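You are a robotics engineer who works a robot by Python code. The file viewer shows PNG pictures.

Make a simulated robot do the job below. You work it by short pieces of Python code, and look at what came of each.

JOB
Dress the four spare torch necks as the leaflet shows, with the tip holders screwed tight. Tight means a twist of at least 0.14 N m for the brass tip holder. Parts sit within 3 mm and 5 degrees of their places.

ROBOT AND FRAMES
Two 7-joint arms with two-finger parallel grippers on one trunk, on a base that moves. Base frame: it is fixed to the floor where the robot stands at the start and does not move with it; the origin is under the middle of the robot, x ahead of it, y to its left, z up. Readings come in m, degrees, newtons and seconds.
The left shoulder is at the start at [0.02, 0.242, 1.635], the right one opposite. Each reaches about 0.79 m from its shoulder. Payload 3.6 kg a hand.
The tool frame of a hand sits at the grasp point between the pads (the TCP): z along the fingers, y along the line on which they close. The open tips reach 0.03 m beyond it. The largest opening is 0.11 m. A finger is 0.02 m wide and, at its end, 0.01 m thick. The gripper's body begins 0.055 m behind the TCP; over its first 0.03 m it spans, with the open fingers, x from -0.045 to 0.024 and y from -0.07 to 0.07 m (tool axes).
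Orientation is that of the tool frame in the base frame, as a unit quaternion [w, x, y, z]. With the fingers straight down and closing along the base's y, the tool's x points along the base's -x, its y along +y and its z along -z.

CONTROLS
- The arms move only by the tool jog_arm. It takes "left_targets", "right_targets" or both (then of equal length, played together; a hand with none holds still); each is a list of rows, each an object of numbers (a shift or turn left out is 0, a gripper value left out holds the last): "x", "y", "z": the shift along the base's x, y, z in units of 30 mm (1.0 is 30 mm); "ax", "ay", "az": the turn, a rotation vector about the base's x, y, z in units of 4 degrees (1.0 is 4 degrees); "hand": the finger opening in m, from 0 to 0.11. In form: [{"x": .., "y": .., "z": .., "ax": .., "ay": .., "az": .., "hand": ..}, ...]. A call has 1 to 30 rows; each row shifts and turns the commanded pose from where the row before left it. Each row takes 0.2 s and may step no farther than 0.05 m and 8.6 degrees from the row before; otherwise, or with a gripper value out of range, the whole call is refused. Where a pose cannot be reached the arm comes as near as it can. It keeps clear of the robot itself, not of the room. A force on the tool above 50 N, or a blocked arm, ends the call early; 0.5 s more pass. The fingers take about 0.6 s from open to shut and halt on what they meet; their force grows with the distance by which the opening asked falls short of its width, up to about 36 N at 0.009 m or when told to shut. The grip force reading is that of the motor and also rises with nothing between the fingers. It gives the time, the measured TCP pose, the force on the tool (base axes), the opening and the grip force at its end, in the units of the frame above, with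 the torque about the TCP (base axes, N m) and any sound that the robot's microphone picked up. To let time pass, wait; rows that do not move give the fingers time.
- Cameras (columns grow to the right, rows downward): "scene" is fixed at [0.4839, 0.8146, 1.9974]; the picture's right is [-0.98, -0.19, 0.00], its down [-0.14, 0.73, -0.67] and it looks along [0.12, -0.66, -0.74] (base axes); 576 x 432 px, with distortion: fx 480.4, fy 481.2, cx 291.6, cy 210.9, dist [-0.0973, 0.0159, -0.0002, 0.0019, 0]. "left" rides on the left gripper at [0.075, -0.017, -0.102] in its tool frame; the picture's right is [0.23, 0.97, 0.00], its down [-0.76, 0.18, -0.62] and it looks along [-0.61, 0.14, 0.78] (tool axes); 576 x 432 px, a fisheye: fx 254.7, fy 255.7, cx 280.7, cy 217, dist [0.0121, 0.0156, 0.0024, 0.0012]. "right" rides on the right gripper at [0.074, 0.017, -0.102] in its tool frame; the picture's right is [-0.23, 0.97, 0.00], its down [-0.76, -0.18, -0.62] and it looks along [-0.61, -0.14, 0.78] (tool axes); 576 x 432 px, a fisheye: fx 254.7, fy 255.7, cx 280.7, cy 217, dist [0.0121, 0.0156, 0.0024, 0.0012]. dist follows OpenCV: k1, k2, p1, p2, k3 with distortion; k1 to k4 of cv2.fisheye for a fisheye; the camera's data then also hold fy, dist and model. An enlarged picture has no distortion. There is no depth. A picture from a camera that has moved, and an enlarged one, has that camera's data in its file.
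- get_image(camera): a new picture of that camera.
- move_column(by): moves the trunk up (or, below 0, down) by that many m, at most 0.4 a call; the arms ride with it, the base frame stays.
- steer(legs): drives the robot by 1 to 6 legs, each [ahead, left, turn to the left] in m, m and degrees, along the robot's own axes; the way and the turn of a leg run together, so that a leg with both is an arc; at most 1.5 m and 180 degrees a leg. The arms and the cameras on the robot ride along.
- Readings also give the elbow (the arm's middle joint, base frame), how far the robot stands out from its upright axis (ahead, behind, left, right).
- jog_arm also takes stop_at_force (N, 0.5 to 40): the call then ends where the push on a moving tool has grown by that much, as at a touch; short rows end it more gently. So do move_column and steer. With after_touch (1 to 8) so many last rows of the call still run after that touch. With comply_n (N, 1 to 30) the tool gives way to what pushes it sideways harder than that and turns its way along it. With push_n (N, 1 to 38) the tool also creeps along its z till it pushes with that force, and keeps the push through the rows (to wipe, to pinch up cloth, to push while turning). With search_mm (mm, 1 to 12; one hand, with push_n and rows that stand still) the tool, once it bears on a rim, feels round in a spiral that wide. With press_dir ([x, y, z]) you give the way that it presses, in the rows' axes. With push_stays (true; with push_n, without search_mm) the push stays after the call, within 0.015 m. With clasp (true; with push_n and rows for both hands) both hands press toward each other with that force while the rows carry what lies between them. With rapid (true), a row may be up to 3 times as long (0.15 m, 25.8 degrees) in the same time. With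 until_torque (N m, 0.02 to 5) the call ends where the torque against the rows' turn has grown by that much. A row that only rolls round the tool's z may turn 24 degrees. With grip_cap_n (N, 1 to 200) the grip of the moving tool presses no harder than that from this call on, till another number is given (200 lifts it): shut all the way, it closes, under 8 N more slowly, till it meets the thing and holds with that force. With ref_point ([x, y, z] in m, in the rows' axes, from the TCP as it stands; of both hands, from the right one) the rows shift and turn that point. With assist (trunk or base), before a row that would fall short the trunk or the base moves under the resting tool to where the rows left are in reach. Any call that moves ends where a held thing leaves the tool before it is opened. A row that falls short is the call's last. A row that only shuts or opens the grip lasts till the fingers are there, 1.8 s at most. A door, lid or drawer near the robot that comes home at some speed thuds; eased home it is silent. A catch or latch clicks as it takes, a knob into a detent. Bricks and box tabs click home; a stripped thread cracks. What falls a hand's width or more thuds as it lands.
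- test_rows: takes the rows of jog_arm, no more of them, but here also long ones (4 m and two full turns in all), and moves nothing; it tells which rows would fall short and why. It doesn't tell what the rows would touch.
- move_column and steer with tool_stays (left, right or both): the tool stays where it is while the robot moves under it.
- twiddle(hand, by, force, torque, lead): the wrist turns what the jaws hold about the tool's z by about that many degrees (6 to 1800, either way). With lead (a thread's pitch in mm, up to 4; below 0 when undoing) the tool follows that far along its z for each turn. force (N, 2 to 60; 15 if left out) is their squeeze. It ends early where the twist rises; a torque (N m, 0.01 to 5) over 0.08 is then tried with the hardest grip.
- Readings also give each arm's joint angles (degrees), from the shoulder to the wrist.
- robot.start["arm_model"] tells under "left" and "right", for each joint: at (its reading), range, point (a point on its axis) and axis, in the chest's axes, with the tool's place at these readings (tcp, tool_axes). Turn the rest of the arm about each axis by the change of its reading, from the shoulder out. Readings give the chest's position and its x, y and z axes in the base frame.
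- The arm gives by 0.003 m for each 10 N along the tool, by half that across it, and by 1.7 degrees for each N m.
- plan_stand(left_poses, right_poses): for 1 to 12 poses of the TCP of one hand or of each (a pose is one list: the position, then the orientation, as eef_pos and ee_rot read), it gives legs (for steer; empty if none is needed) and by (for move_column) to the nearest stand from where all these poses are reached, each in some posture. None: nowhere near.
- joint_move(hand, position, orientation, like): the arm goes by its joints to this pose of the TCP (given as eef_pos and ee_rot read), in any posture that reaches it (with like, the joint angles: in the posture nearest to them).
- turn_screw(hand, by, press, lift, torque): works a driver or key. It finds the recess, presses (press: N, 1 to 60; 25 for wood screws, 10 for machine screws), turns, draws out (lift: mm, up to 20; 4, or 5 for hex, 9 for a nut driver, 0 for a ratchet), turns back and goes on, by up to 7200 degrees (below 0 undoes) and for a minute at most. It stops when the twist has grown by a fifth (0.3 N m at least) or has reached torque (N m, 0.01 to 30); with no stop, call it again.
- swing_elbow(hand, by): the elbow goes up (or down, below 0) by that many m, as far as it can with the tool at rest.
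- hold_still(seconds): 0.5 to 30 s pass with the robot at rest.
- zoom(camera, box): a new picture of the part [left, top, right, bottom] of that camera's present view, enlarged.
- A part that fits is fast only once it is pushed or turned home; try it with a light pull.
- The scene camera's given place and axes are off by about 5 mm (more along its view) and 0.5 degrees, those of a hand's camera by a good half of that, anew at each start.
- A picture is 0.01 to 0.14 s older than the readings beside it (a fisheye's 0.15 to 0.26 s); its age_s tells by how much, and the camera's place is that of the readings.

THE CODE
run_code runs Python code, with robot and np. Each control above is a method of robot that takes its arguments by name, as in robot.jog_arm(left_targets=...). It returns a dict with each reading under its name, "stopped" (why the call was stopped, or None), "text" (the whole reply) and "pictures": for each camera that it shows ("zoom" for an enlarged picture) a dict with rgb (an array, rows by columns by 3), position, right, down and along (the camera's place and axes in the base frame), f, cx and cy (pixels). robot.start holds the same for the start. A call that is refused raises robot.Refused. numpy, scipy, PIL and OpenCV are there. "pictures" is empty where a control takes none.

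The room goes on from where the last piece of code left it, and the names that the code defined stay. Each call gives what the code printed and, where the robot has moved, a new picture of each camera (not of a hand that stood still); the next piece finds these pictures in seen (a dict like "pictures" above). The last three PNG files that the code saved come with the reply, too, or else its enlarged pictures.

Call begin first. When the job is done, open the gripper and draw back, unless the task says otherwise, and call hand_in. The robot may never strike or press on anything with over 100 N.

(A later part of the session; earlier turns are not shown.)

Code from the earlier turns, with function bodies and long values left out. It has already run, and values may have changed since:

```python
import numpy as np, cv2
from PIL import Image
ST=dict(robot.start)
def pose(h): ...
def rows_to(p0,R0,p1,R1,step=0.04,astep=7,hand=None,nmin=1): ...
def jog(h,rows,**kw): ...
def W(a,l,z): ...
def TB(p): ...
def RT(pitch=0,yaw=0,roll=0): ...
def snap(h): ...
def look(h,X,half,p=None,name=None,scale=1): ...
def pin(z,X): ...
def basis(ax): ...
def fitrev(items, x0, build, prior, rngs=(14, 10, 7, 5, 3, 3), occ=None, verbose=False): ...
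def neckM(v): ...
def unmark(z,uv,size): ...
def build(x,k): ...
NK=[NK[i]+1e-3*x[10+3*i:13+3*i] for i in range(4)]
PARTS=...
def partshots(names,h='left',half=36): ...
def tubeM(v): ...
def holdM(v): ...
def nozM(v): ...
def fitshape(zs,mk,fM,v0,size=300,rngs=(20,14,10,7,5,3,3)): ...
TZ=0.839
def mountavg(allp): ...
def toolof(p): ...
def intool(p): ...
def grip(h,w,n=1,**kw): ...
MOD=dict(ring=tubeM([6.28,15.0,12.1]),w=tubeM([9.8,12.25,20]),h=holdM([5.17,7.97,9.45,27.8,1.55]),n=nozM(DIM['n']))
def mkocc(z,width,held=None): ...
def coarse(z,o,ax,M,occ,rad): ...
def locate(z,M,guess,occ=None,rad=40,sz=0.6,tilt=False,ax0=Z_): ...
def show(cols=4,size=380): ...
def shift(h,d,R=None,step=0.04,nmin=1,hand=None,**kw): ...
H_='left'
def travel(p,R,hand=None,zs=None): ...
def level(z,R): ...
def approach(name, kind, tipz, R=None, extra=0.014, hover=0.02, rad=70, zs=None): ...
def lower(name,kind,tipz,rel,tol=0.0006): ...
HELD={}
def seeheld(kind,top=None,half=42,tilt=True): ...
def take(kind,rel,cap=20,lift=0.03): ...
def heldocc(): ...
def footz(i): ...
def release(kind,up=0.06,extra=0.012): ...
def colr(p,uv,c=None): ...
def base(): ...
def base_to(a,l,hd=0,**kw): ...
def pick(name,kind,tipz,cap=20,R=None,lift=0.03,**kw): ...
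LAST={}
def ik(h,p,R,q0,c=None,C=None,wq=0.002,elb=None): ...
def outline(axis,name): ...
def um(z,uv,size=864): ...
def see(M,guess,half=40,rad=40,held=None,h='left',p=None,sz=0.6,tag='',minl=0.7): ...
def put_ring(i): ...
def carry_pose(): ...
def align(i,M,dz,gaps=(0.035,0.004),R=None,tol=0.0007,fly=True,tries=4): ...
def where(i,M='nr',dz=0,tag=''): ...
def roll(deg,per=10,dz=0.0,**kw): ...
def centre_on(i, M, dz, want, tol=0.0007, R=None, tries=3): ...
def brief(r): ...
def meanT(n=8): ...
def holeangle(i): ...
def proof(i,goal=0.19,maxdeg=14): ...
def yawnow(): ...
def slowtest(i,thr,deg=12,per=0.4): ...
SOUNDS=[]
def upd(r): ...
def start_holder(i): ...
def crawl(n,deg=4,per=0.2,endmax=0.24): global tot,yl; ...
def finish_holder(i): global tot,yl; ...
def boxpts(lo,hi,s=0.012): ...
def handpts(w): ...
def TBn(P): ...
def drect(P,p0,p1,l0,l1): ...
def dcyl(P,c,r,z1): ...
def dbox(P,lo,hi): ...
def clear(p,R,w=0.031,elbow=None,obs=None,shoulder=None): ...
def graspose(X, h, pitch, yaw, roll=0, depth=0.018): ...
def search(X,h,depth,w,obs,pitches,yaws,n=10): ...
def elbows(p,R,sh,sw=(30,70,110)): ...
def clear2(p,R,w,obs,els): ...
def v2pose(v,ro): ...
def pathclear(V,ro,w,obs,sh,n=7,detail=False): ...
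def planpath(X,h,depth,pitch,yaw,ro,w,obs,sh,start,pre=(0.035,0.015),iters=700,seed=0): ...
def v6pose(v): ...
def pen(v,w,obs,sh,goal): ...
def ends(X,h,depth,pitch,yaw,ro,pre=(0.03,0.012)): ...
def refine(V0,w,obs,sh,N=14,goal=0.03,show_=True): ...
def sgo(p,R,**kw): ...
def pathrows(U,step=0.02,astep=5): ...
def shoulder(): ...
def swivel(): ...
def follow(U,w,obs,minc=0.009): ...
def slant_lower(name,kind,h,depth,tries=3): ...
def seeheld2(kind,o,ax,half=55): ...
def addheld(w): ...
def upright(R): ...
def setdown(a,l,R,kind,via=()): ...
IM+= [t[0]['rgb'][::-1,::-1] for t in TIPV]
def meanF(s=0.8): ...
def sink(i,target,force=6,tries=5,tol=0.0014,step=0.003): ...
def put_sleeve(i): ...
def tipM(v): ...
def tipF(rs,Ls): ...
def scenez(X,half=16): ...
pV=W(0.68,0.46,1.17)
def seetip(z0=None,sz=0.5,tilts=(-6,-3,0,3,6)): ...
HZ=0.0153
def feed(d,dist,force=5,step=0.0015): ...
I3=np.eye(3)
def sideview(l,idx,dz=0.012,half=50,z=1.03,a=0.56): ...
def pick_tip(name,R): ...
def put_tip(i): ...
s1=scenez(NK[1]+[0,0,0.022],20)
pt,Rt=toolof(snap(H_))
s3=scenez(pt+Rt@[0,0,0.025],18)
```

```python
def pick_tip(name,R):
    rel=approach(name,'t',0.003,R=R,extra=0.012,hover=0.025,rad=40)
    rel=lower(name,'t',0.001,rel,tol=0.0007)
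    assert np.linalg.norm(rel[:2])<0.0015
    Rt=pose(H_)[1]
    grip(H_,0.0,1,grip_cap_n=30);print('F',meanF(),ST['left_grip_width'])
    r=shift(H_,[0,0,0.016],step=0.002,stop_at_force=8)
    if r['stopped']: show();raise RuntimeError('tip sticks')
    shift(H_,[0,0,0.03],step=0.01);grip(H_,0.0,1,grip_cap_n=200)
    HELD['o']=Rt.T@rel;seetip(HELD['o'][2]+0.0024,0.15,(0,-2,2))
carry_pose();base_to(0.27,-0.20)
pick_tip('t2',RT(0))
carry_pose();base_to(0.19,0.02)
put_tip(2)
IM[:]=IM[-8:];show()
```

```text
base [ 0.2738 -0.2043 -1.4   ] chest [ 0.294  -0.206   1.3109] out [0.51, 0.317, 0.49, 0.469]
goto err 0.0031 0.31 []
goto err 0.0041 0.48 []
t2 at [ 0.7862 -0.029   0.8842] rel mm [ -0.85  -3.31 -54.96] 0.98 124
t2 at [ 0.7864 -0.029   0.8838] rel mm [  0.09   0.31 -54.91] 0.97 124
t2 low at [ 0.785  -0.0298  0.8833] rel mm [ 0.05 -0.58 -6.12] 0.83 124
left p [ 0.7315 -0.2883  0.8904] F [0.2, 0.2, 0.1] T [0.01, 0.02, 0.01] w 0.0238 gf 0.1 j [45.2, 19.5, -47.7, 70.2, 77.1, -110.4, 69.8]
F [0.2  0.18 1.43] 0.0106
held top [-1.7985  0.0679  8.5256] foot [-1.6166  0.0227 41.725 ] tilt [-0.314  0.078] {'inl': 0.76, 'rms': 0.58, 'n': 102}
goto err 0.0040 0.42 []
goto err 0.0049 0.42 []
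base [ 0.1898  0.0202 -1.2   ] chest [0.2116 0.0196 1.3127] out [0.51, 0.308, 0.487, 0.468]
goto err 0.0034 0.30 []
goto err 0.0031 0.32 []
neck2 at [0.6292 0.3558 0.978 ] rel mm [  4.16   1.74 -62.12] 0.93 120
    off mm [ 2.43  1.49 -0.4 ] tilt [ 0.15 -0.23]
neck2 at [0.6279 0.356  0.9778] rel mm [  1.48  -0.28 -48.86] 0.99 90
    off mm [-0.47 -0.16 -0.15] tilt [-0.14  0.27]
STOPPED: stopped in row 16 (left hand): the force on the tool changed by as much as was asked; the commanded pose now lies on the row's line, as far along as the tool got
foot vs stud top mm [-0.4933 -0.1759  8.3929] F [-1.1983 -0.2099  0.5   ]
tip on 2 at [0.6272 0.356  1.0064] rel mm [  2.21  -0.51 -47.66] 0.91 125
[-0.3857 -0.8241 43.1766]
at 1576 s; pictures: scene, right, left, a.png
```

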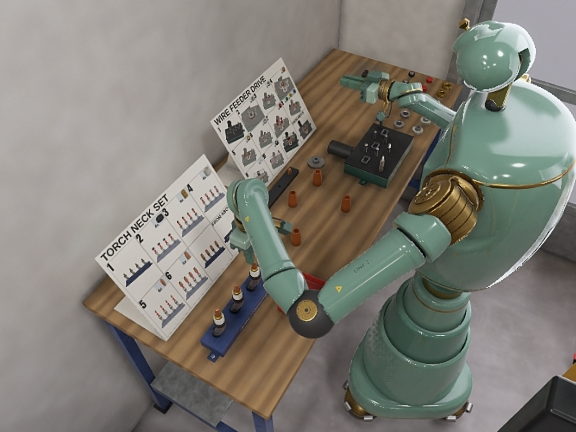

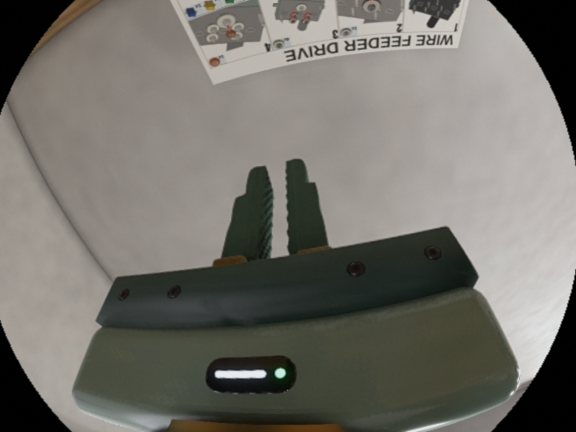

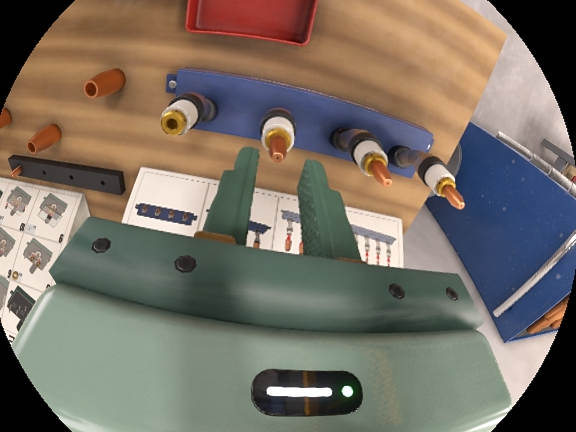

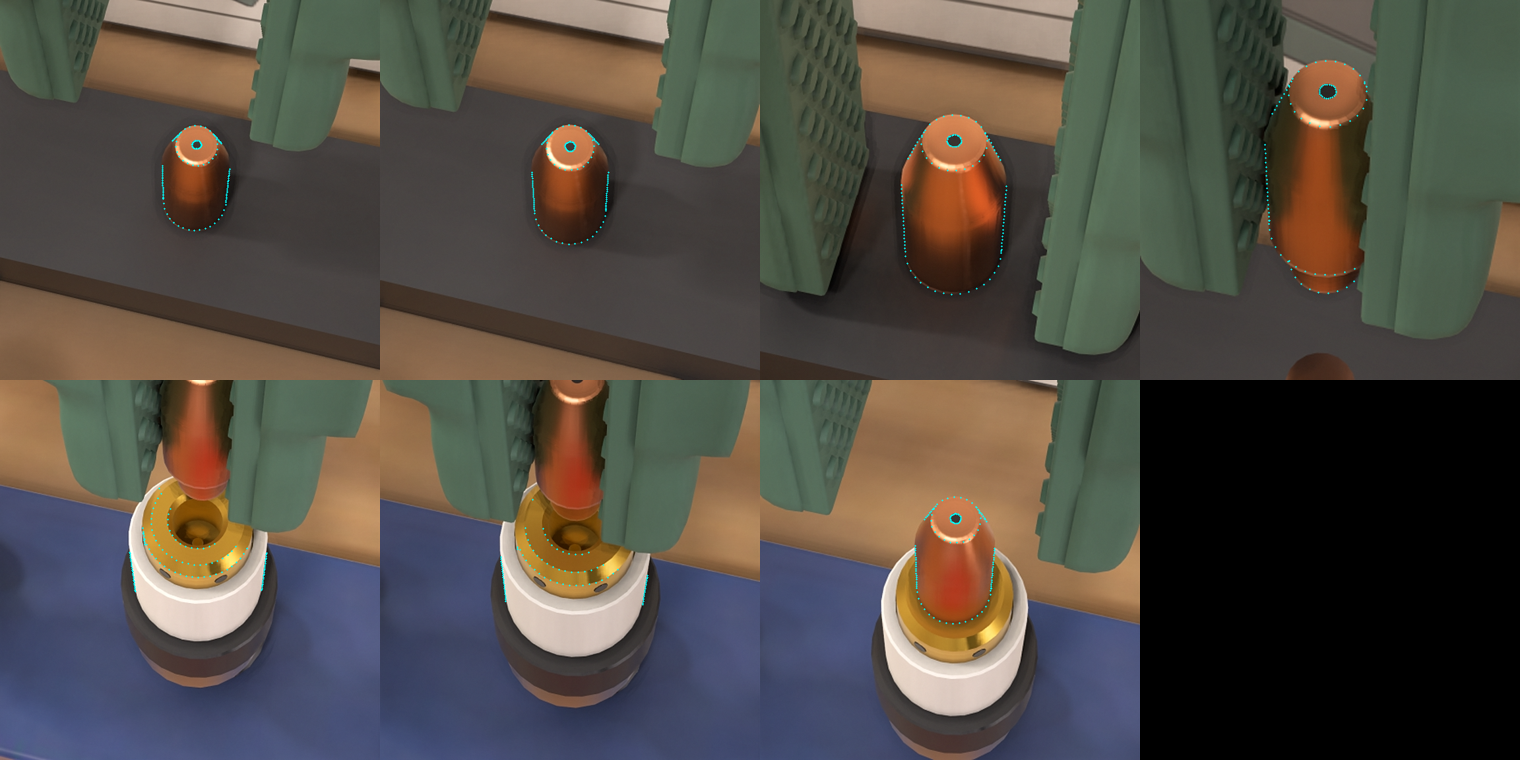

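```python
carry_pose();base_to(0.27,-0.26)
pick_tip('t3',RT(0))
carry_pose();base_to(0.18,-0.02)
put_tip(3)
IM.clear()
travel(W(0.58,0.32,1.09),RT(10));base_to(0.12,0.02)
ZS1=sideview(0.317,[3,2]);ZS2=sideview(0.477,[1,0])
IM[:]=IM[::-1];show(4,400)
```

```text
base [ 0.2691 -0.2607 -2.    ] chest [ 0.292  -0.2614  1.3109] out [0.511, 0.315, 0.492, 0.468]
t3 at [ 0.788  -0.0963  0.8821] rel mm [  1.15  -4.15 -53.45] 0.98 124
t3 at [ 0.7875 -0.0966  0.8827] rel mm [ -0.02   0.28 -54.  ] 0.95 124
t3 low at [ 0.7861 -0.097   0.8832] rel mm [-1.44  1.34 -6.24] 0.86 124
t3 low at [ 0.7857 -0.0967  0.8839] rel mm [-0.23  0.2  -6.38] 0.87 124
left p [ 0.7083 -0.3529  0.8893] F [0.4, -0.1, 0.3] T [0.03, 0.01, -0.01] w 0.0243 gf 0.1 j [45.7, 18.8, -48.3, 69.6, 77.2, -110.1, 71.1]
F [-0.12  0.16  1.37] 0.0102
held top [-0.7801  0.0871  8.7729] foot [-0.6045  0.064  41.9724] tilt [-0.3031  0.0399] {'inl': 0.9, 'rms': 0.64, 'n': 78}
base [ 0.182 -0.019  0.   ] chest [ 0.2027 -0.02    1.3111] out [0.51, 0.31, 0.495, 0.468]
neck3 at [0.6272 0.2775 0.9784] rel mm [  1.29  -1.14 -62.22] 0.76 144
    off mm [ 0.29 -1.25 -0.26] tilt [-0.24 -0.02]
neck3 at [0.629  0.2778 0.9776] rel mm [  1.25   1.24 -48.64] 0.64 84
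    off mm [0.57 0.8  0.33] tilt [ 0.21 -0.49]
neck3 at [0.6287 0.2766 0.9786] rel mm [  0.85   1.19 -49.68] 0.64 96
    off mm [ 0.09  0.82 -0.71] tilt [ 0.1  -0.38]
neck3 at [0.6288 0.2766 0.9786] rel mm [  0.48   1.18 -49.14] 0.63 97
    off mm [-0.28  0.81 -0.17] tilt [ 0.1  -0.38]
neck3 at [0.6282 0.2773 0.9787] rel mm [  0.64   0.39 -48.71] 0.64 90
    off mm [-0.07 -0.04  0.26] tilt [ 0.15 -0.47]
STOPPED: stopped in row 17 (left hand): the force on the tool changed by as much as was asked; the commanded pose now lies on the row's line, as far along as the tool got
foot vs stud top mm [0.3953 0.54   7.7142] F [ 0.0931 -1.7696  1.2   ]
tip on 3 at [0.6264 0.2775 1.006 ] rel mm [  0.51  -0.53 -47.76] 0.9 125
[-1.0951  0.3723 42.6168]
goto err 0.0032 0.24 []
base [0.1174 0.0194 0.2   ] chest [0.139  0.0203 1.3119] out [0.509, 0.309, 0.594, 0.467]
goto err 0.0033 0.23 []
goto err 0.0037 0.17 []
at 1626 s; pictures: scene, right, left, a.png
```

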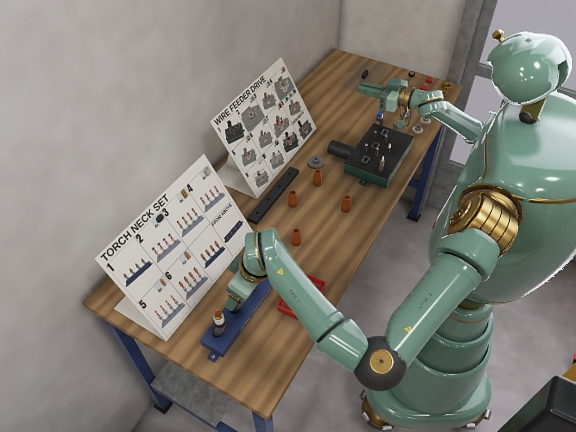

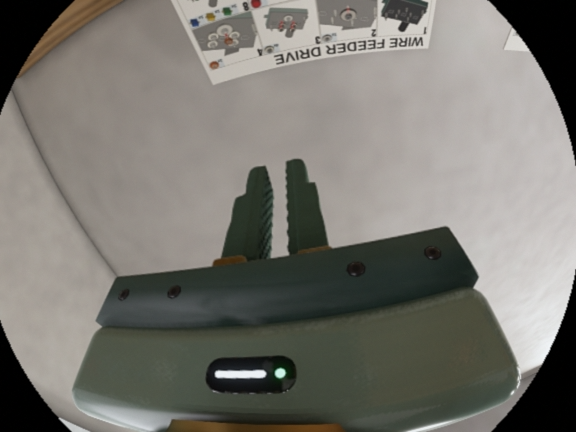

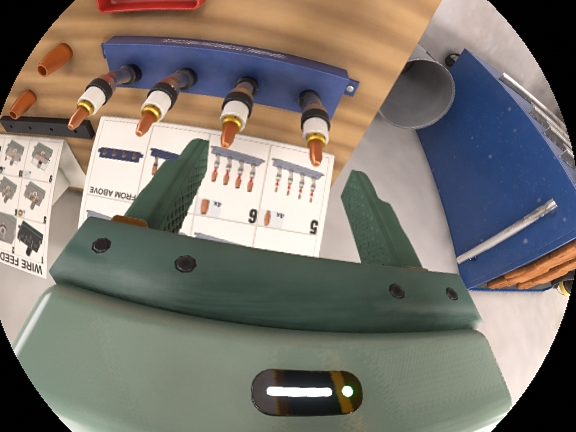

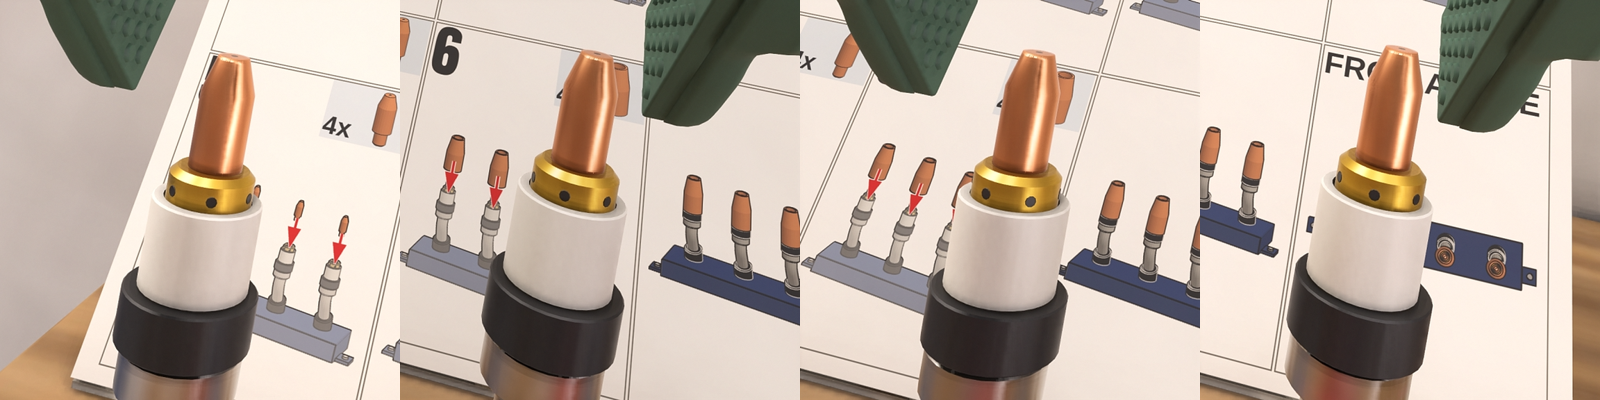

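```python
SAFE=1.10
MOD['sR']=dict(prof=[(9.8,0),(11.85,0),(12.25,-0.4),(12.25,-20),(14.6,-20),(15,-20.4),(15,-31.7),(14.6,-32.1),(9.8,-32.1)],circ=[3,5,6],sil=[2,5])
def carry_pose():
    b=base();travel(W(b[0]+0.41,b[1]+0.17,1.10),RT(0))
def pick_noz(name):
    PARTS[name][2]=TZ+0.0565
    rel=approach(name,'n',0.008,extra=0.014,hover=0.02,rad=70)
    rel=lower(name,'n',0.008,rel,tol=0.0008)
    assert np.linalg.norm(rel[:2])<0.002
    Rt=pose(H_)[1]
    grip(H_,0.0,1,grip_cap_n=28);upd(robot.hold_still(seconds=0.5))
    shift(H_,[0,0,0.04],step=0.01)
    o=Rt.T@rel;o[1]=0.00025;seeheld('n',o,half=58)
def see(M,guess,half=40,rad=40,held=None,h='left',p=None,sz=0.6,tag='',minl=0.7):
    if p is None:
        upd(robot.hold_still(seconds=0.5));p=snap(h)
    pr=np.array(M['prof']);
    if M is MOD['n']: half=max(half,58)
    z=look(h,np.array(guess)+[0,0,pr[:,1].min()/2e3],half,p)
    occ=mkocc(z,ST[h+'_grip_width'],held);best=None
    for r_ in(max(rad,30),max(2*rad,70)):
        c=locate(z,M,guess,occ,r_,sz)
        if best is None or c[2]['inl']>best[2]['inl']: best=c
        if best[2]['inl']>=minl: break
    X,ax,info,ov=best;IM.append(ov)
    pt,Rt=toolof(z);print(tag,'at',TB(X),'rel mm',(TB(X-pt)*1e3).round(2),info['inl'],info['n'])
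    if info['inl']<0.5: show();raise RuntimeError('poor fit')
    return X,X-pt,z
pick_noz('n1')
carry_pose();base_to(0.19,0.10)
Ru=upright(RT(0))
gap=align(0,MOD['sR'],0.008,gaps=(0.04,0.015,0.005),R=Ru,tol=0.0005,tries=5)
IM[:]=IM[-8:];show()
```

```text
n1 at [0.6285 0.1398 0.8946] rel mm [  0.82   1.48 -49.84] 0.95 301
n1 at [0.6281 0.1391 0.8949] rel mm [ -0.35  -0.79 -50.54] 0.94 301
n1 low at [0.6276 0.1378 0.8969] rel mm [ 0.16 -1.28 19.61] 0.93 296
n1 low at [0.6283 0.1391 0.8957] rel mm [ 0.11  0.07 18.13] 0.91 301
left p [ 0.6385 -0.0773  0.878 ] F [-0.4, -0.1, 0.0] T [0.02, -0.01, -0.02] w 0.044 gf 0.0 j [49.3, 12.8, -56.5, 64.1, 76.2, -104.5, 72.2]
held top [ -0.2065   0.2235 -18.2287] foot [-0.1993  0.2047 38.2713] tilt [-0.0072  0.0191] {'inl': 0.97, 'rms': 0.28, 'n': 253} w 0.0293 gf 24.7
base [0.1909 0.1003 0.2   ] chest [0.2137 0.1008 1.3103] out [0.511, 0.317, 0.492, 0.467]
goto err 0.0033 0.48 []
neck0 at [0.6294 0.5174 0.9705] rel mm [  0.85   3.3  -76.88] 0.69 213
    off mm [0.64 3.24 1.39] tilt [-0.01  0.22]
neck0 at [0.6279 0.5164 0.9712] rel mm [  0.21  -0.56 -54.68] 0.73 195
    off mm [-0.05 -0.92 -1.41] tilt [-0.08 -0.22]
neck0 at [0.6283 0.5166 0.9714] rel mm [  0.46   0.89 -43.64] 0.86 155
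    off mm [ 0.26  0.55 -0.37] tilt [ 0.   -0.18]
neck0 at [0.628  0.5175 0.9714] rel mm [  0.21   0.87 -42.78] 0.87 155
    off mm [-0.02  0.49  0.49] tilt [-0.05 -0.25]
at 1652 s; pictures: scene, right, left, a.png
```

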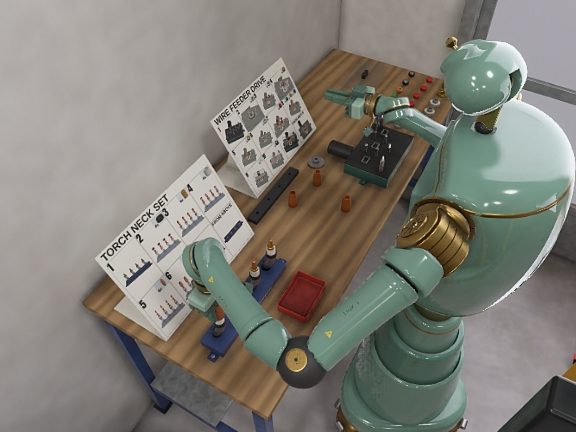

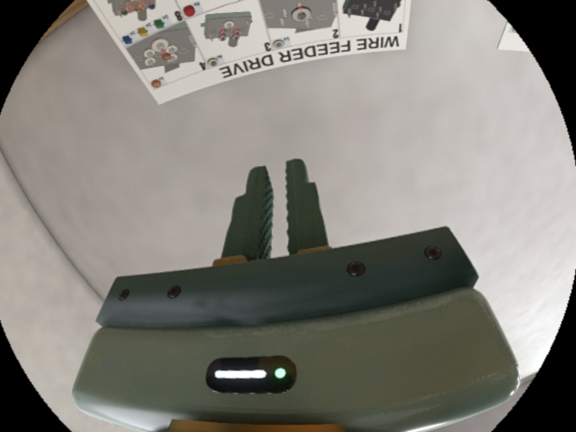

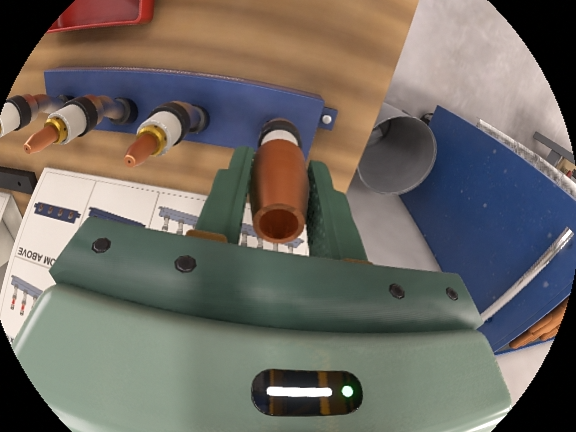

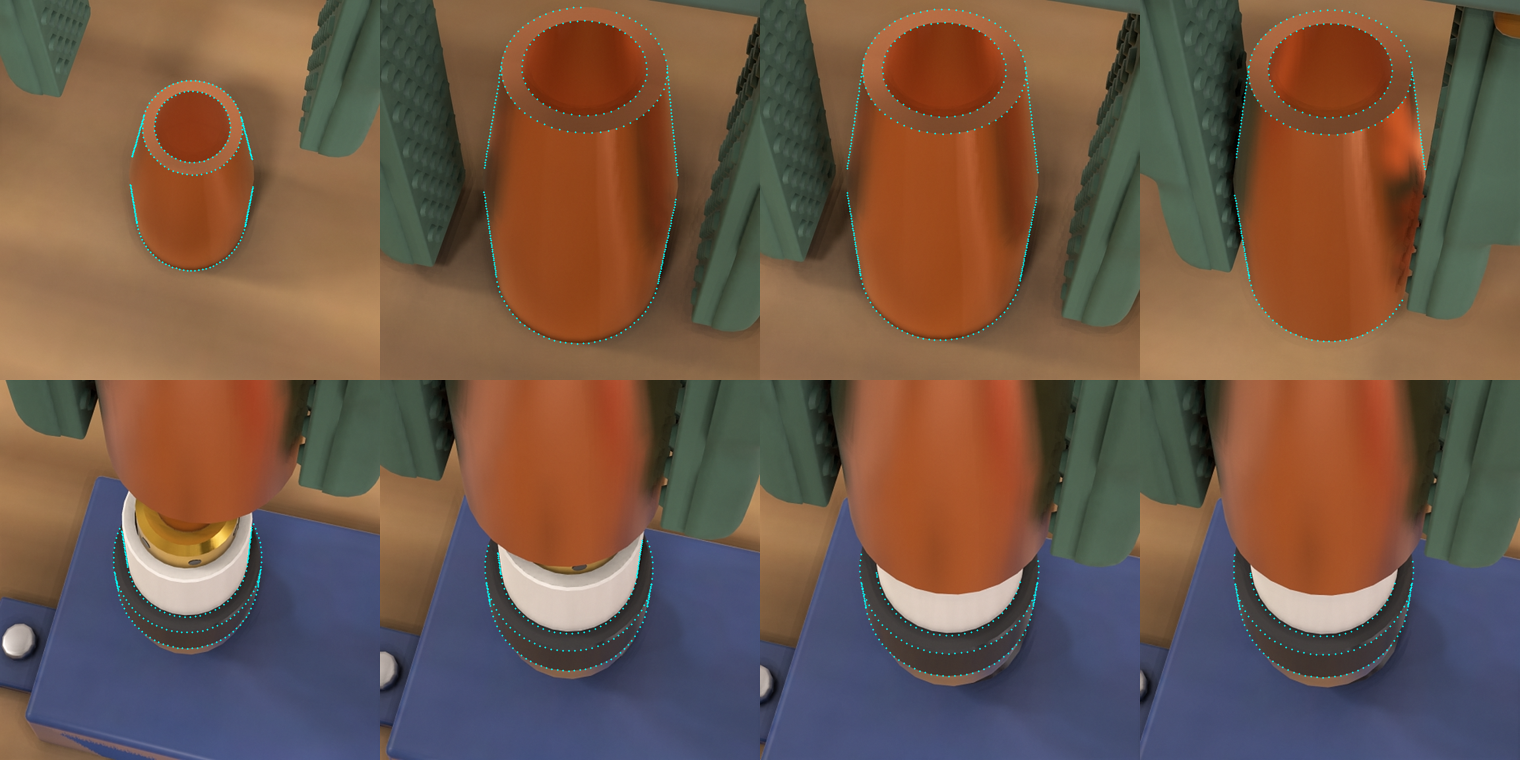

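```python
print(gap, LAST, HELD)
print(footz(0))
```

```text
0.004507254964217579 {'d': array([0.0001, 0.0005, 0.    ])} {'kind': 'n', 'o': array([-0.0002,  0.0002, -0.0182]), 'ax': array([-0.0001,  0.0003, -1.    ]), 'foot': array([-0.0002,  0.0002,  0.0383])}
foot vs stud top mm [ 0.3958  0.8307 12.642 ] F [ 0.0558  0.4437 -0.5   ]
0.012642024945025532
at 1652 s; pictures: none, as the robot has not moved
```

```python
r=feed(LAST['d']*0.6,gap+0.005,force=5);brief(r)
f=footz(0);print(meanF(),meanT())
```

```text
['left_contact_force: [0.6, 0.4, -1.2]', 'left_ft_torque: [-0.01, -0.05, 0.01]', 'left_grip_width: 0.0293', 'left_grasp_force: 24.1', "left joints allow a turn about the tool's z of: [250.0, -110.0]"] []
foot vs stud top mm [1.519  2.0032 3.5229] F [ 0.4331  0.5766 -1.2   ]
[ 0.11  0.15 -0.85] (array([0.0063, 0.0063, 0.0013]), array([-0.25  ,  0.0875, -0.9375]))
at 1658 s; pictures: scene, left
```

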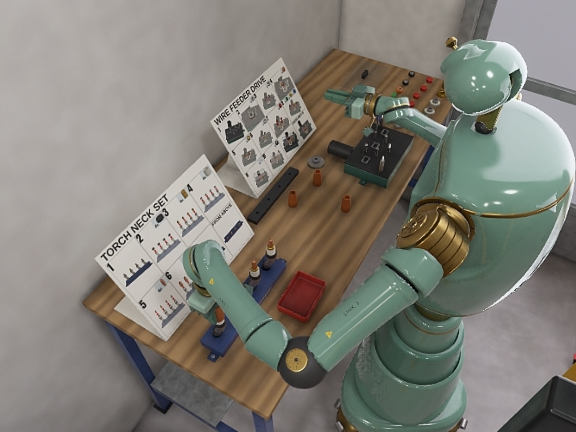

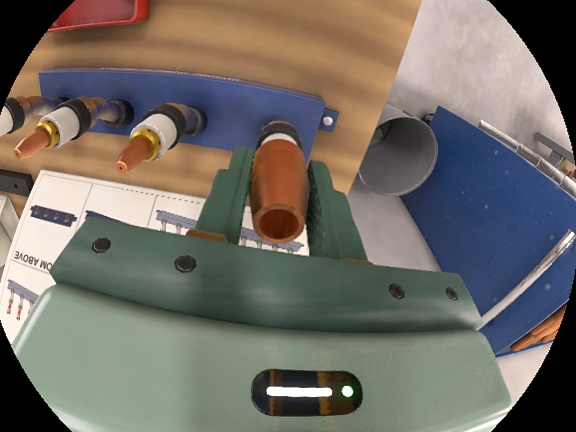

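```python
r=jog(H_,rows_to(np.zeros(3),I3,[0,0,-0.018],I3,0.002),stop_at_force=6);brief(r);print(r['stopped'])
f=footz(0);print(meanF(),meanT())
IM.clear();p=snap(H_);z=look(H_,NK[0]+[0,0,-0.005],40,p);IM.append(z['rgb'][::-1,::-1]);show()
```

```text
STOPPED: stopped in row 8 (left hand): the force on the tool changed by as much as was asked; the commanded pose now lies on the row's line, as far along as the tool got
['left_contact_force: [-1.0, 0.6, -2.5]', 'left_ft_torque: [0.01, 0.09, 0.0]', 'left_grip_width: 0.0293', 'left_grasp_force: 24.8', "left joints allow a turn about the tool's z of: [240.0, -110.0]"] ["stopped in row 8 (left hand): the force on the tool changed by as much as was asked; the commanded pose now lies on the row's line, as far along as the tool got"]
stopped in row 8 (left hand): the force on the tool changed by as much as was asked; the commanded pose now lies on the row's line, as far along as the tool got
foot vs stud top mm [ 0.6948  0.8999 -6.3733] F [-1.1425  0.2338 -2.5   ]
[-1.31  0.07 -2.57] (array([-0.0063,  0.0413,  0.0088]), array([-1.325 ,  0.0125, -2.65  ]))
at 1665 s; pictures: scene, left, a.png
```

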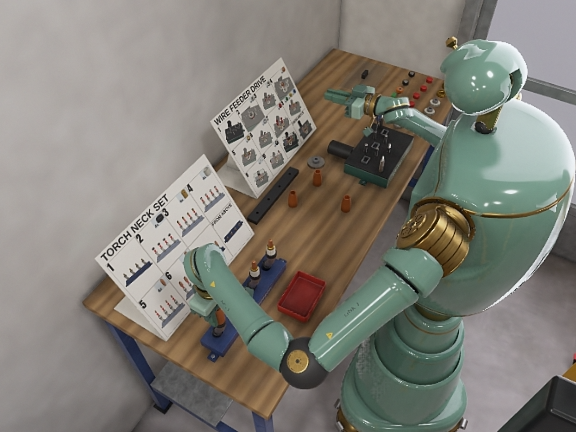

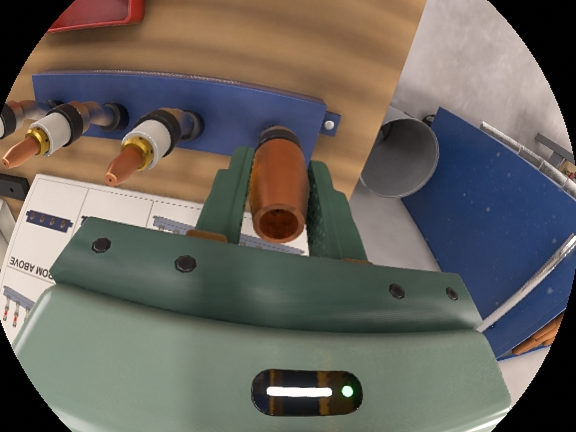

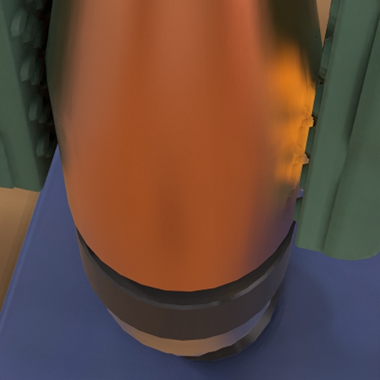

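```python
z0=pose(H_)[0][2]
r=jog(H_,rows_to(np.zeros(3),I3,[0,0,-0.012],I3,0.001),stop_at_force=14);brief(r)
print('dz',(pose(H_)[0][2]-z0)*1e3)
f=footz(0);print(meanF(),meanT());print(r['text'])
IM.clear();p=snap(H_);z=look(H_,NK[0]+[0,0,-0.005],40,p);IM.append(z['rgb'][::-1,::-1]);show()
```

```text
STOPPED: stopped in row 10 (left hand): the force on the tool changed by as much as was asked; the commanded pose now lies on the row's line, as far along as the tool got
['left_contact_force: [-2.5, 0.0, -4.6]', 'left_ft_torque: [0.03, 0.02, 0.02]', 'left_grip_width: 0.0293', 'left_grasp_force: 23.9', "left joints allow a turn about the tool's z of: [240.0, -110.0]"] ["stopped in row 10 (left hand): the force on the tool changed by as much as was asked; the commanded pose now lies on the row's line, as far along as the tool got"]
dz -3.6999999999999256
foot vs stud top mm [  0.6011   1.5399 -10.4386] F [-2.3581 -0.8304 -4.6   ]
[-1.78 -0.05 -4.85] (array([-0.0175,  0.08  ,  0.0125]), array([-1.7125, -0.325 , -4.9   ]))
clock: 1667.8
left_eef_pos: [0.7651, 0.2795, 0.9907]
left_ee_rot: [0.0, 0.168, 0.986, 0.001]
left_contact_force: [-2.5, 0.0, -4.6]
left_ft_torque: [0.03, 0.02, 0.02]
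left_grip_width: 0.0293
left_grasp_force: 23.9
left_joint angles: [37.0, 57.5, -34.9, 93.8, 102.4, -116.4, 60.1]
left_elbow: [0.5292, 0.4466, 1.1701]
right_eef_pos: [0.5756, -0.3816, 1.1696]
right_ee_rot: [0.669, 0.123, 0.725, -0.111]
right_contact_force: [-0.8, -0.4, 0.2]
right_ft_torque: [0.0, -0.04, 0.02]
right_grip_width: 0.0106
right_grasp_force: 0.0
right_joint angles: [4.3, 30.8, -9.3, 136.2, 7.9, -59.8, 52.8]
right_elbow: [0.1513, -0.3687, 1.0399]
left joints allow a turn about the tool's z of: [240.0, -110.0]
trunk travel left (down, up): [-0.424, 0.339]
robot x, y, heading: [0.2132, 0.031, -19.2]
stands out: [0.51, 0.317, 0.571, 0.468]
chest position: [0.233, 0.0241, 1.3105]
chest axes: [[0.9427, -0.3281, -0.06], [0.3287, 0.9444, -0.0002], [0.0567, -0.0195, 0.9982]]
stopped in row 10 (left hand): the force on the tool changed by as much as was asked; the commanded pose now lies on the row's line, as far along as the tool got
at 1673 s; pictures: scene, left, a.png
```

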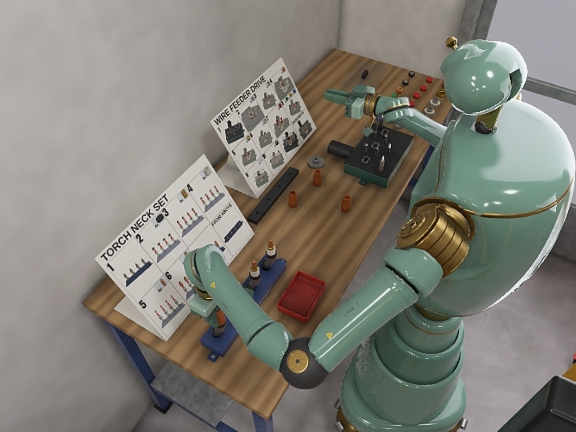

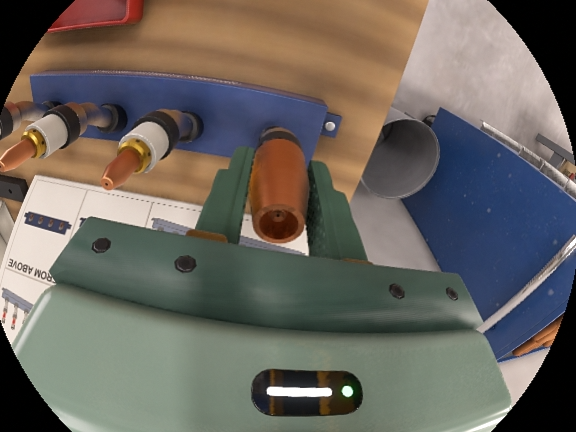

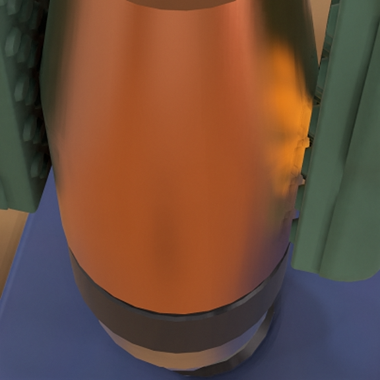

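```python
z0=pose(H_)[0][2]
r=jog(H_,rows_to(np.zeros(3),I3,[0,0,-0.012],I3,0.001),stop_at_force=20);brief(r)
print('dz',(pose(H_)[0][2]-z0)*1e3)
f=footz(0);print(meanF(),meanT());print(SOUNDS)
IM.clear();p=snap(H_);z=look(H_,NK[0]+[0,0,-0.005],40,p);IM.append(z['rgb'][::-1,::-1]);seeheld('n',half=58);f=footz(0);show()
```

```text
SOUND: heard: snap
['left_contact_force: [-4.5, 2.0, 15.5]', 'left_ft_torque: [0.01, 0.04, 0.11]', 'left_grip_width: 0.0296', 'left_grasp_force: 25.5', "left joints allow a turn about the tool's z of: [230.0, -110.0]"] ['heard: snap']
dz -0.9000000000000119
foot vs stud top mm [  0.1119   1.8928 -11.7359] F [-4.9088  0.3917 15.5   ]
[-4.34  1.71 16.28] (array([0.0175, 0.0475, 0.0837]), array([-3.9   ,  1.4625, 16.1125]))
[(1675.2, 'heard: snap')]
held top [ -0.1434   0.1965 -18.5976] foot [-0.0124  0.1819 37.9022] tilt [-0.1328  0.0148] {'inl': 0.94, 'rms': 0.3, 'n': 253} w 0.0294 gf 24.8
foot vs stud top mm [ -0.0713   1.8595 -11.488 ] F [-4.2711  0.0862 16.    ]
at 1681 s; pictures: scene, a.png
```

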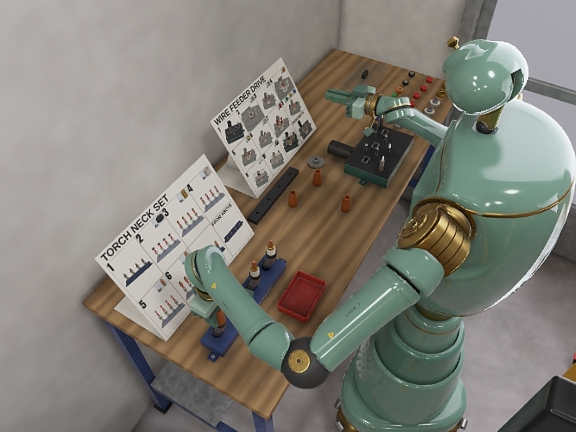

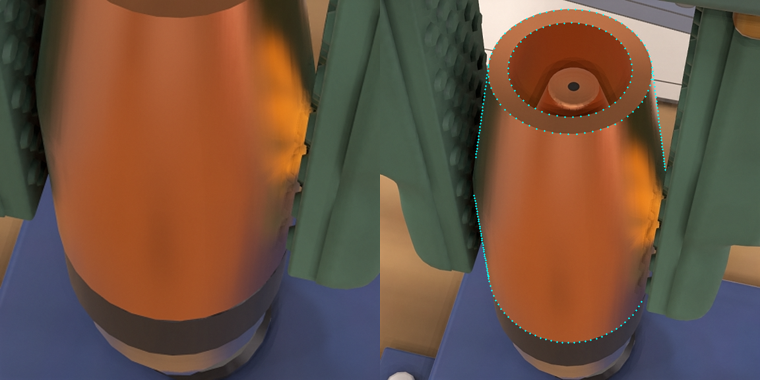

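```python
z0=pose(H_)[0][2]
for k in range(4):
    F=meanF()
    if F[2]<-3: break
    dz=min(0.004,(F[2]+4.5)*0.0003)
    r=jog(H_,rows_to(np.zeros(3),I3,[F[0]*0.0001,F[1]*0.0001,max(dz,0.001)],I3,0.001))
    print('dz',(pose(H_)[0][2]-z0)*1e3,meanF())
f=footz(0)
IM.clear();p=snap(H_);z=look(H_,NK[0]+[0,0,-0.005],40,p);IM.append(z['rgb'][::-1,::-1]);show()
```

```text
dz 0.0 [-3.33  0.9   7.54]
dz 0.0 [-1.89  0.22  2.1 ]
dz 0.0 [-0.31 -2.34 -1.89]
dz 0.0 [ 1.54 -0.29 -4.23]
foot vs stud top mm [  1.0922   1.5812 -11.8366] F [ 0.4224  1.209  -4.3   ]
at 1690 s; pictures: scene, a.png
```

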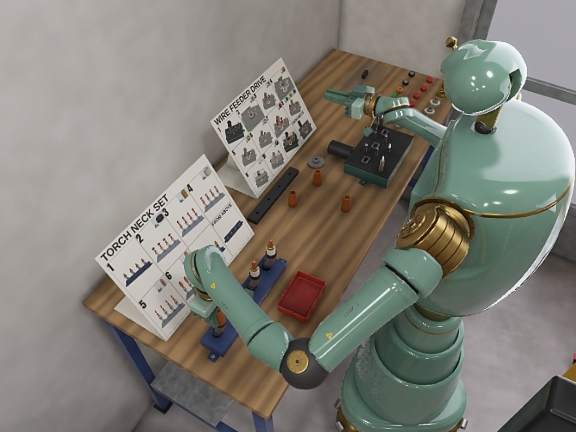

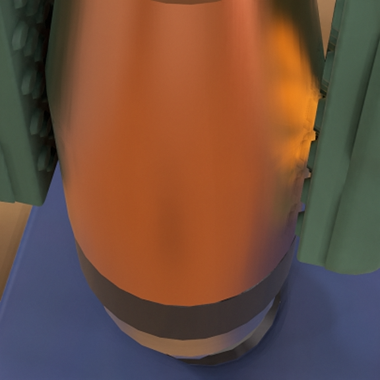

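```python
r=jog(H_,rows_to(np.zeros(3),I3,[0,0,-0.0012],I3,0.001));print(meanF())
release('n',0.08)
print(TB(pose(H_)[0]))
PARTS['n3']=W(0.695,-0.12,TZ+0.0565)
print({k:TB(v).round(3) for k,v in PARTS.items() if k[0]=='n'})
```

```text
[ 1.24  0.47 -4.32]
[0.63   0.5172 1.0701]
{'n1': array([0.629, 0.14 , 0.895]), 'n2': array([ 0.557, -0.06 ,  0.86 ]), 'n4': array([0.714, 0.009, 0.895]), 'n3': array([ 0.695, -0.12 ,  0.896])}
at 1694 s; pictures: scene, left
```

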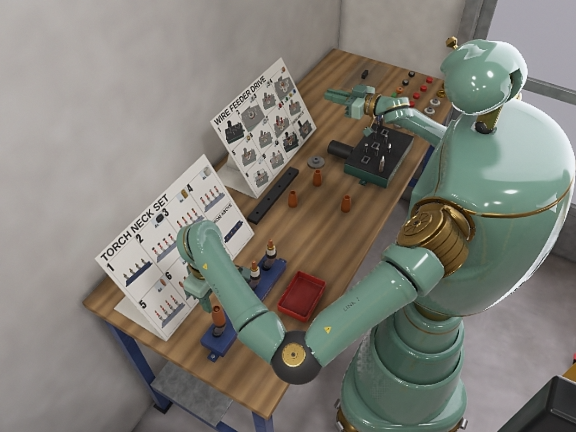

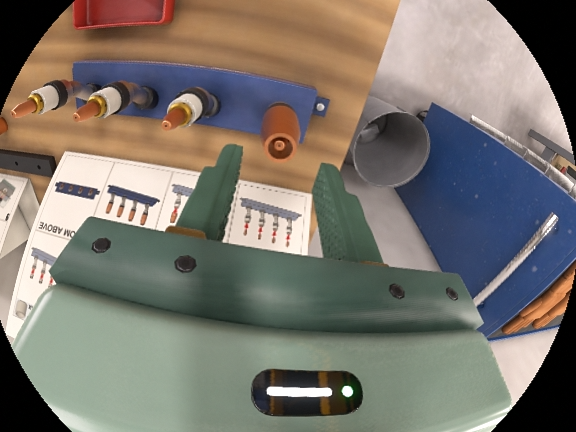

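```python
IM.clear()
carry_pose();base_to(0.22,-0.12)
pick_noz('n4');show()
```

```text
base [ 0.2151 -0.1254  0.3   ] chest [ 0.2414 -0.1229  1.3109] out [0.51, 0.3, 0.488, 0.469]
goto err 0.0032 0.13 []
n4 at [0.7159 0.0078 0.8956] rel mm [  4.5    0.16 -49.27] 0.96 301
n4 at [0.7147 0.0079 0.8957] rel mm [ -1.26   0.2  -50.02] 0.95 301
n4 low at [0.7147 0.0081 0.8953] rel mm [-1.33 -1.45 18.34] 0.96 300
n4 low at [0.715  0.0069 0.8963] rel mm [ 0.3   0.15 18.07] 0.96 301
left p [ 0.6769 -0.2312  0.8773] F [-0.5, 0.0, 0.3] T [-0.01, 0.02, 0.01] w 0.0443 gf 0.1 j [47.8, 15.7, -57.4, 69.4, 77.5, -105.9, 74.7]
held top [  0.415    0.2454 -18.0065] foot [ 0.1061  0.1382 38.4925] tilt [0.3132 0.1087] {'inl': 1.0, 'rms': 0.24, 'n': 255} w 0.0296 gf 24.4
at 1712 s; pictures: scene, right, left, a.png
```

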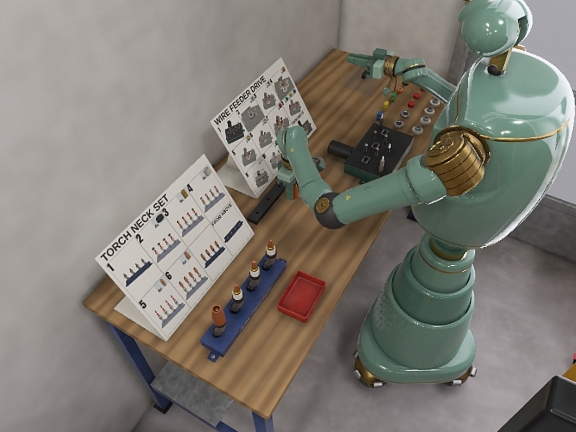

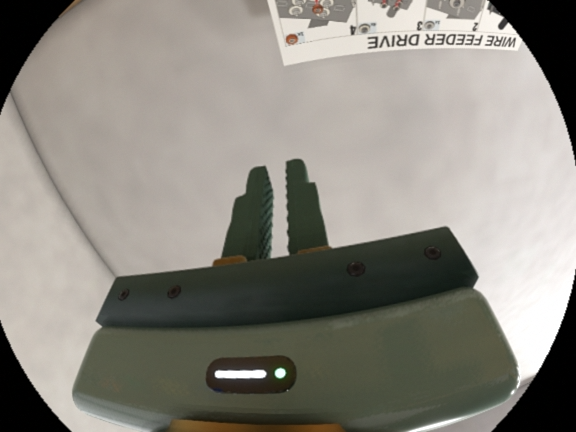

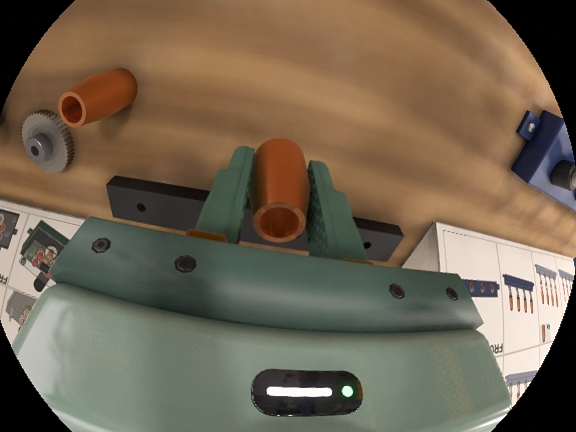

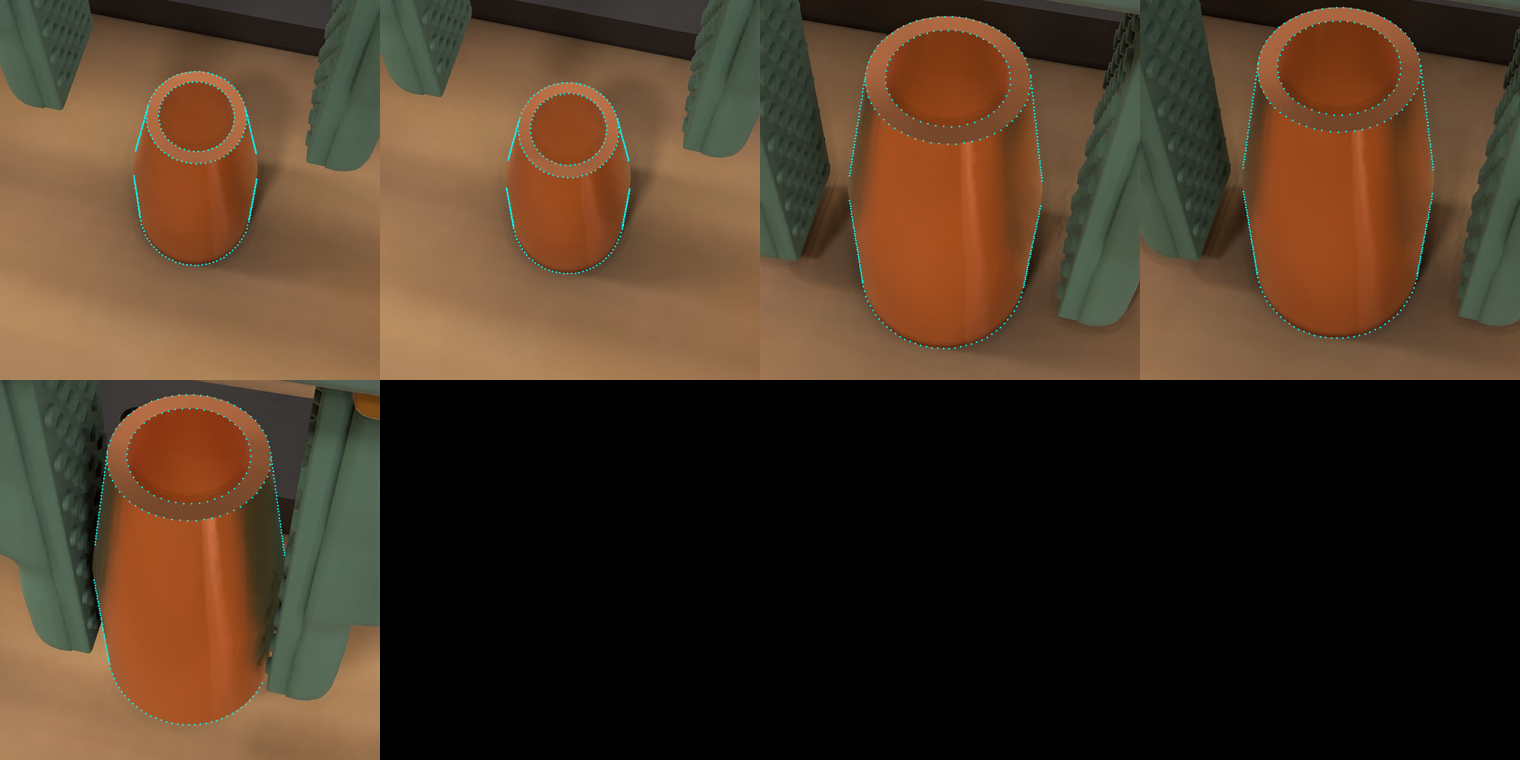

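```python
IM.clear()
carry_pose();base_to(0.19,0.06)
gap=align(1,MOD['sR'],0.008,gaps=(0.04,0.015,0.005),R=upright(RT(0)),tol=0.0005,tries=5);print(gap,LAST);show()
```

```text
goto err 0.0044 0.25 []
base [0.196  0.0666 0.4   ] chest [0.2146 0.0664 1.3097] out [0.51, 0.315, 0.488, 0.466]
neck1 at [0.6289 0.4372 0.9708] rel mm [ -0.25  -1.07 -79.61] 0.71 214
    off mm [ 0.24 -1.22 -1.12] tilt [0.25 0.1 ]
neck1 at [0.6279 0.4378 0.97  ] rel mm [  1.38   0.24 -53.24] 0.72 173
    off mm [ 1.58 -0.08  0.25] tilt [-0.17 -0.17]
neck1 at [0.6284 0.4366 0.9706] rel mm [ -0.49   0.58 -43.3 ] 0.74 151
    off mm [0.08 0.4  0.19] tilt [0.38 0.06]
0.004814173839376312 {'d': array([0.0002, 0.0004, 0.    ])}
at 1723 s; pictures: scene, right, left, a.png
```

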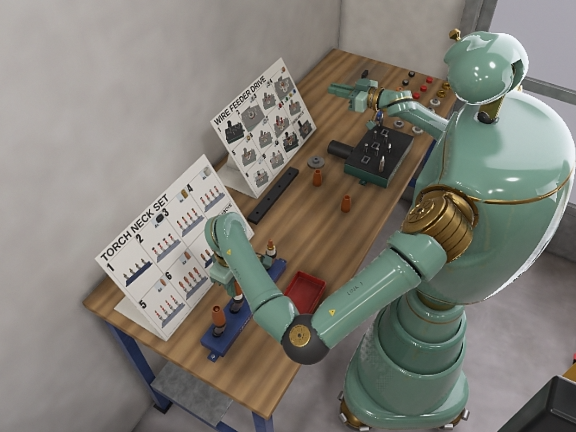

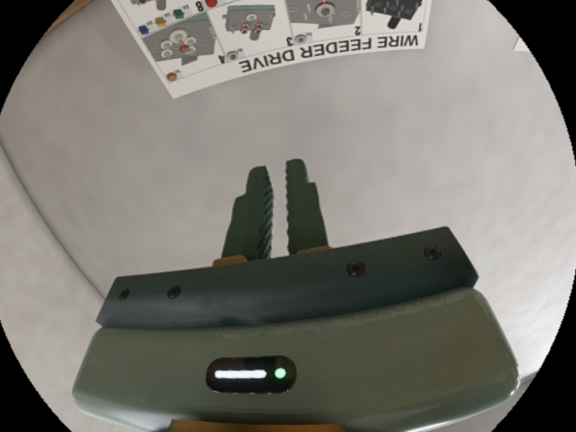

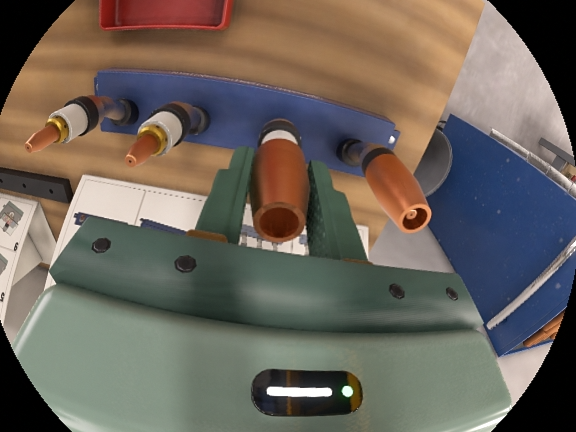

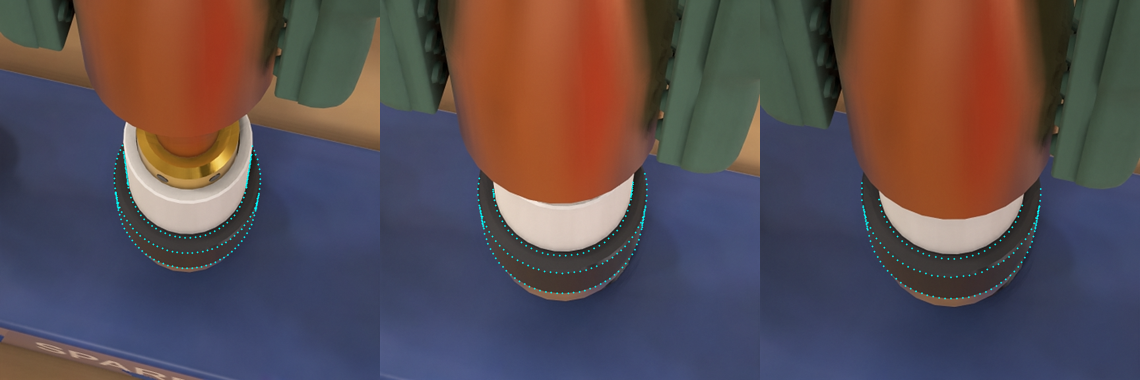

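```python
def seatnoz(i):
    r=feed(LAST['d']*0.6,gap+0.005,force=5);f=footz(i)
    if f>0.0055: print('on rim');return False
    r=jog(H_,rows_to(np.zeros(3),I3,[0,0,-0.005-f],I3,0.002),stop_at_force=6);f=footz(i)
    if f>-0.002: print('stuck high');return False
    return pushhome(i)
def pushhome(i):
    n0=len(SOUNDS)
    for k in range(3):
        r=jog(H_,rows_to(np.zeros(3),I3,[0,0,-0.015 if k==0 else -0.011],I3,0.001),stop_at_force=20);f=footz(i)
        if len(SOUNDS)>n0: break
    print(SOUNDS[n0:],meanF())
    p=snap(H_);z=look(H_,NK[i]+[0,0,-0.005],40,p);IM.append(z['rgb'][::-1,::-1])
    return len(SOUNDS)>n0
def pulltest(i):
    z0=pose(H_)[0][2]
    for k in range(6):
        F=meanF()
        if F[2]<-3: break
        dz=min(0.004,(F[2]+4.5)*0.0003)
        r=jog(H_,rows_to(np.zeros(3),I3,[F[0]*0.0001,F[1]*0.0001,max(dz,0.001)],I3,0.001))
        print('dz',round((pose(H_)[0][2]-z0)*1e3,2),meanF())
    footz(i)
    p=snap(H_);z=look(H_,NK[i]+[0,0,-0.005],40,p);IM.append(z['rgb'][::-1,::-1])
    r=jog(H_,rows_to(np.zeros(3),I3,[0,0,-0.0015],I3,0.001));print(meanF())
IM.clear();ok=seatnoz(1);print(ok)
if IM: show()
```

```text
foot vs stud top mm [ 1.1839 -0.6874  2.5825] F [-0.1448 -0.7931 -1.1   ]
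foot vs stud top mm [ 1.736   0.2763 -3.2882] F [1.3722 3.0277 2.2   ]
SOUND: heard: snap
foot vs stud top mm [  1.5565   1.337  -11.8021] F [-1.2516  2.9519 14.9   ]
[(1729.3, 'heard: snap')] [-0.13  3.88 14.95]
True
at 1730 s; pictures: scene, left, a.png
```

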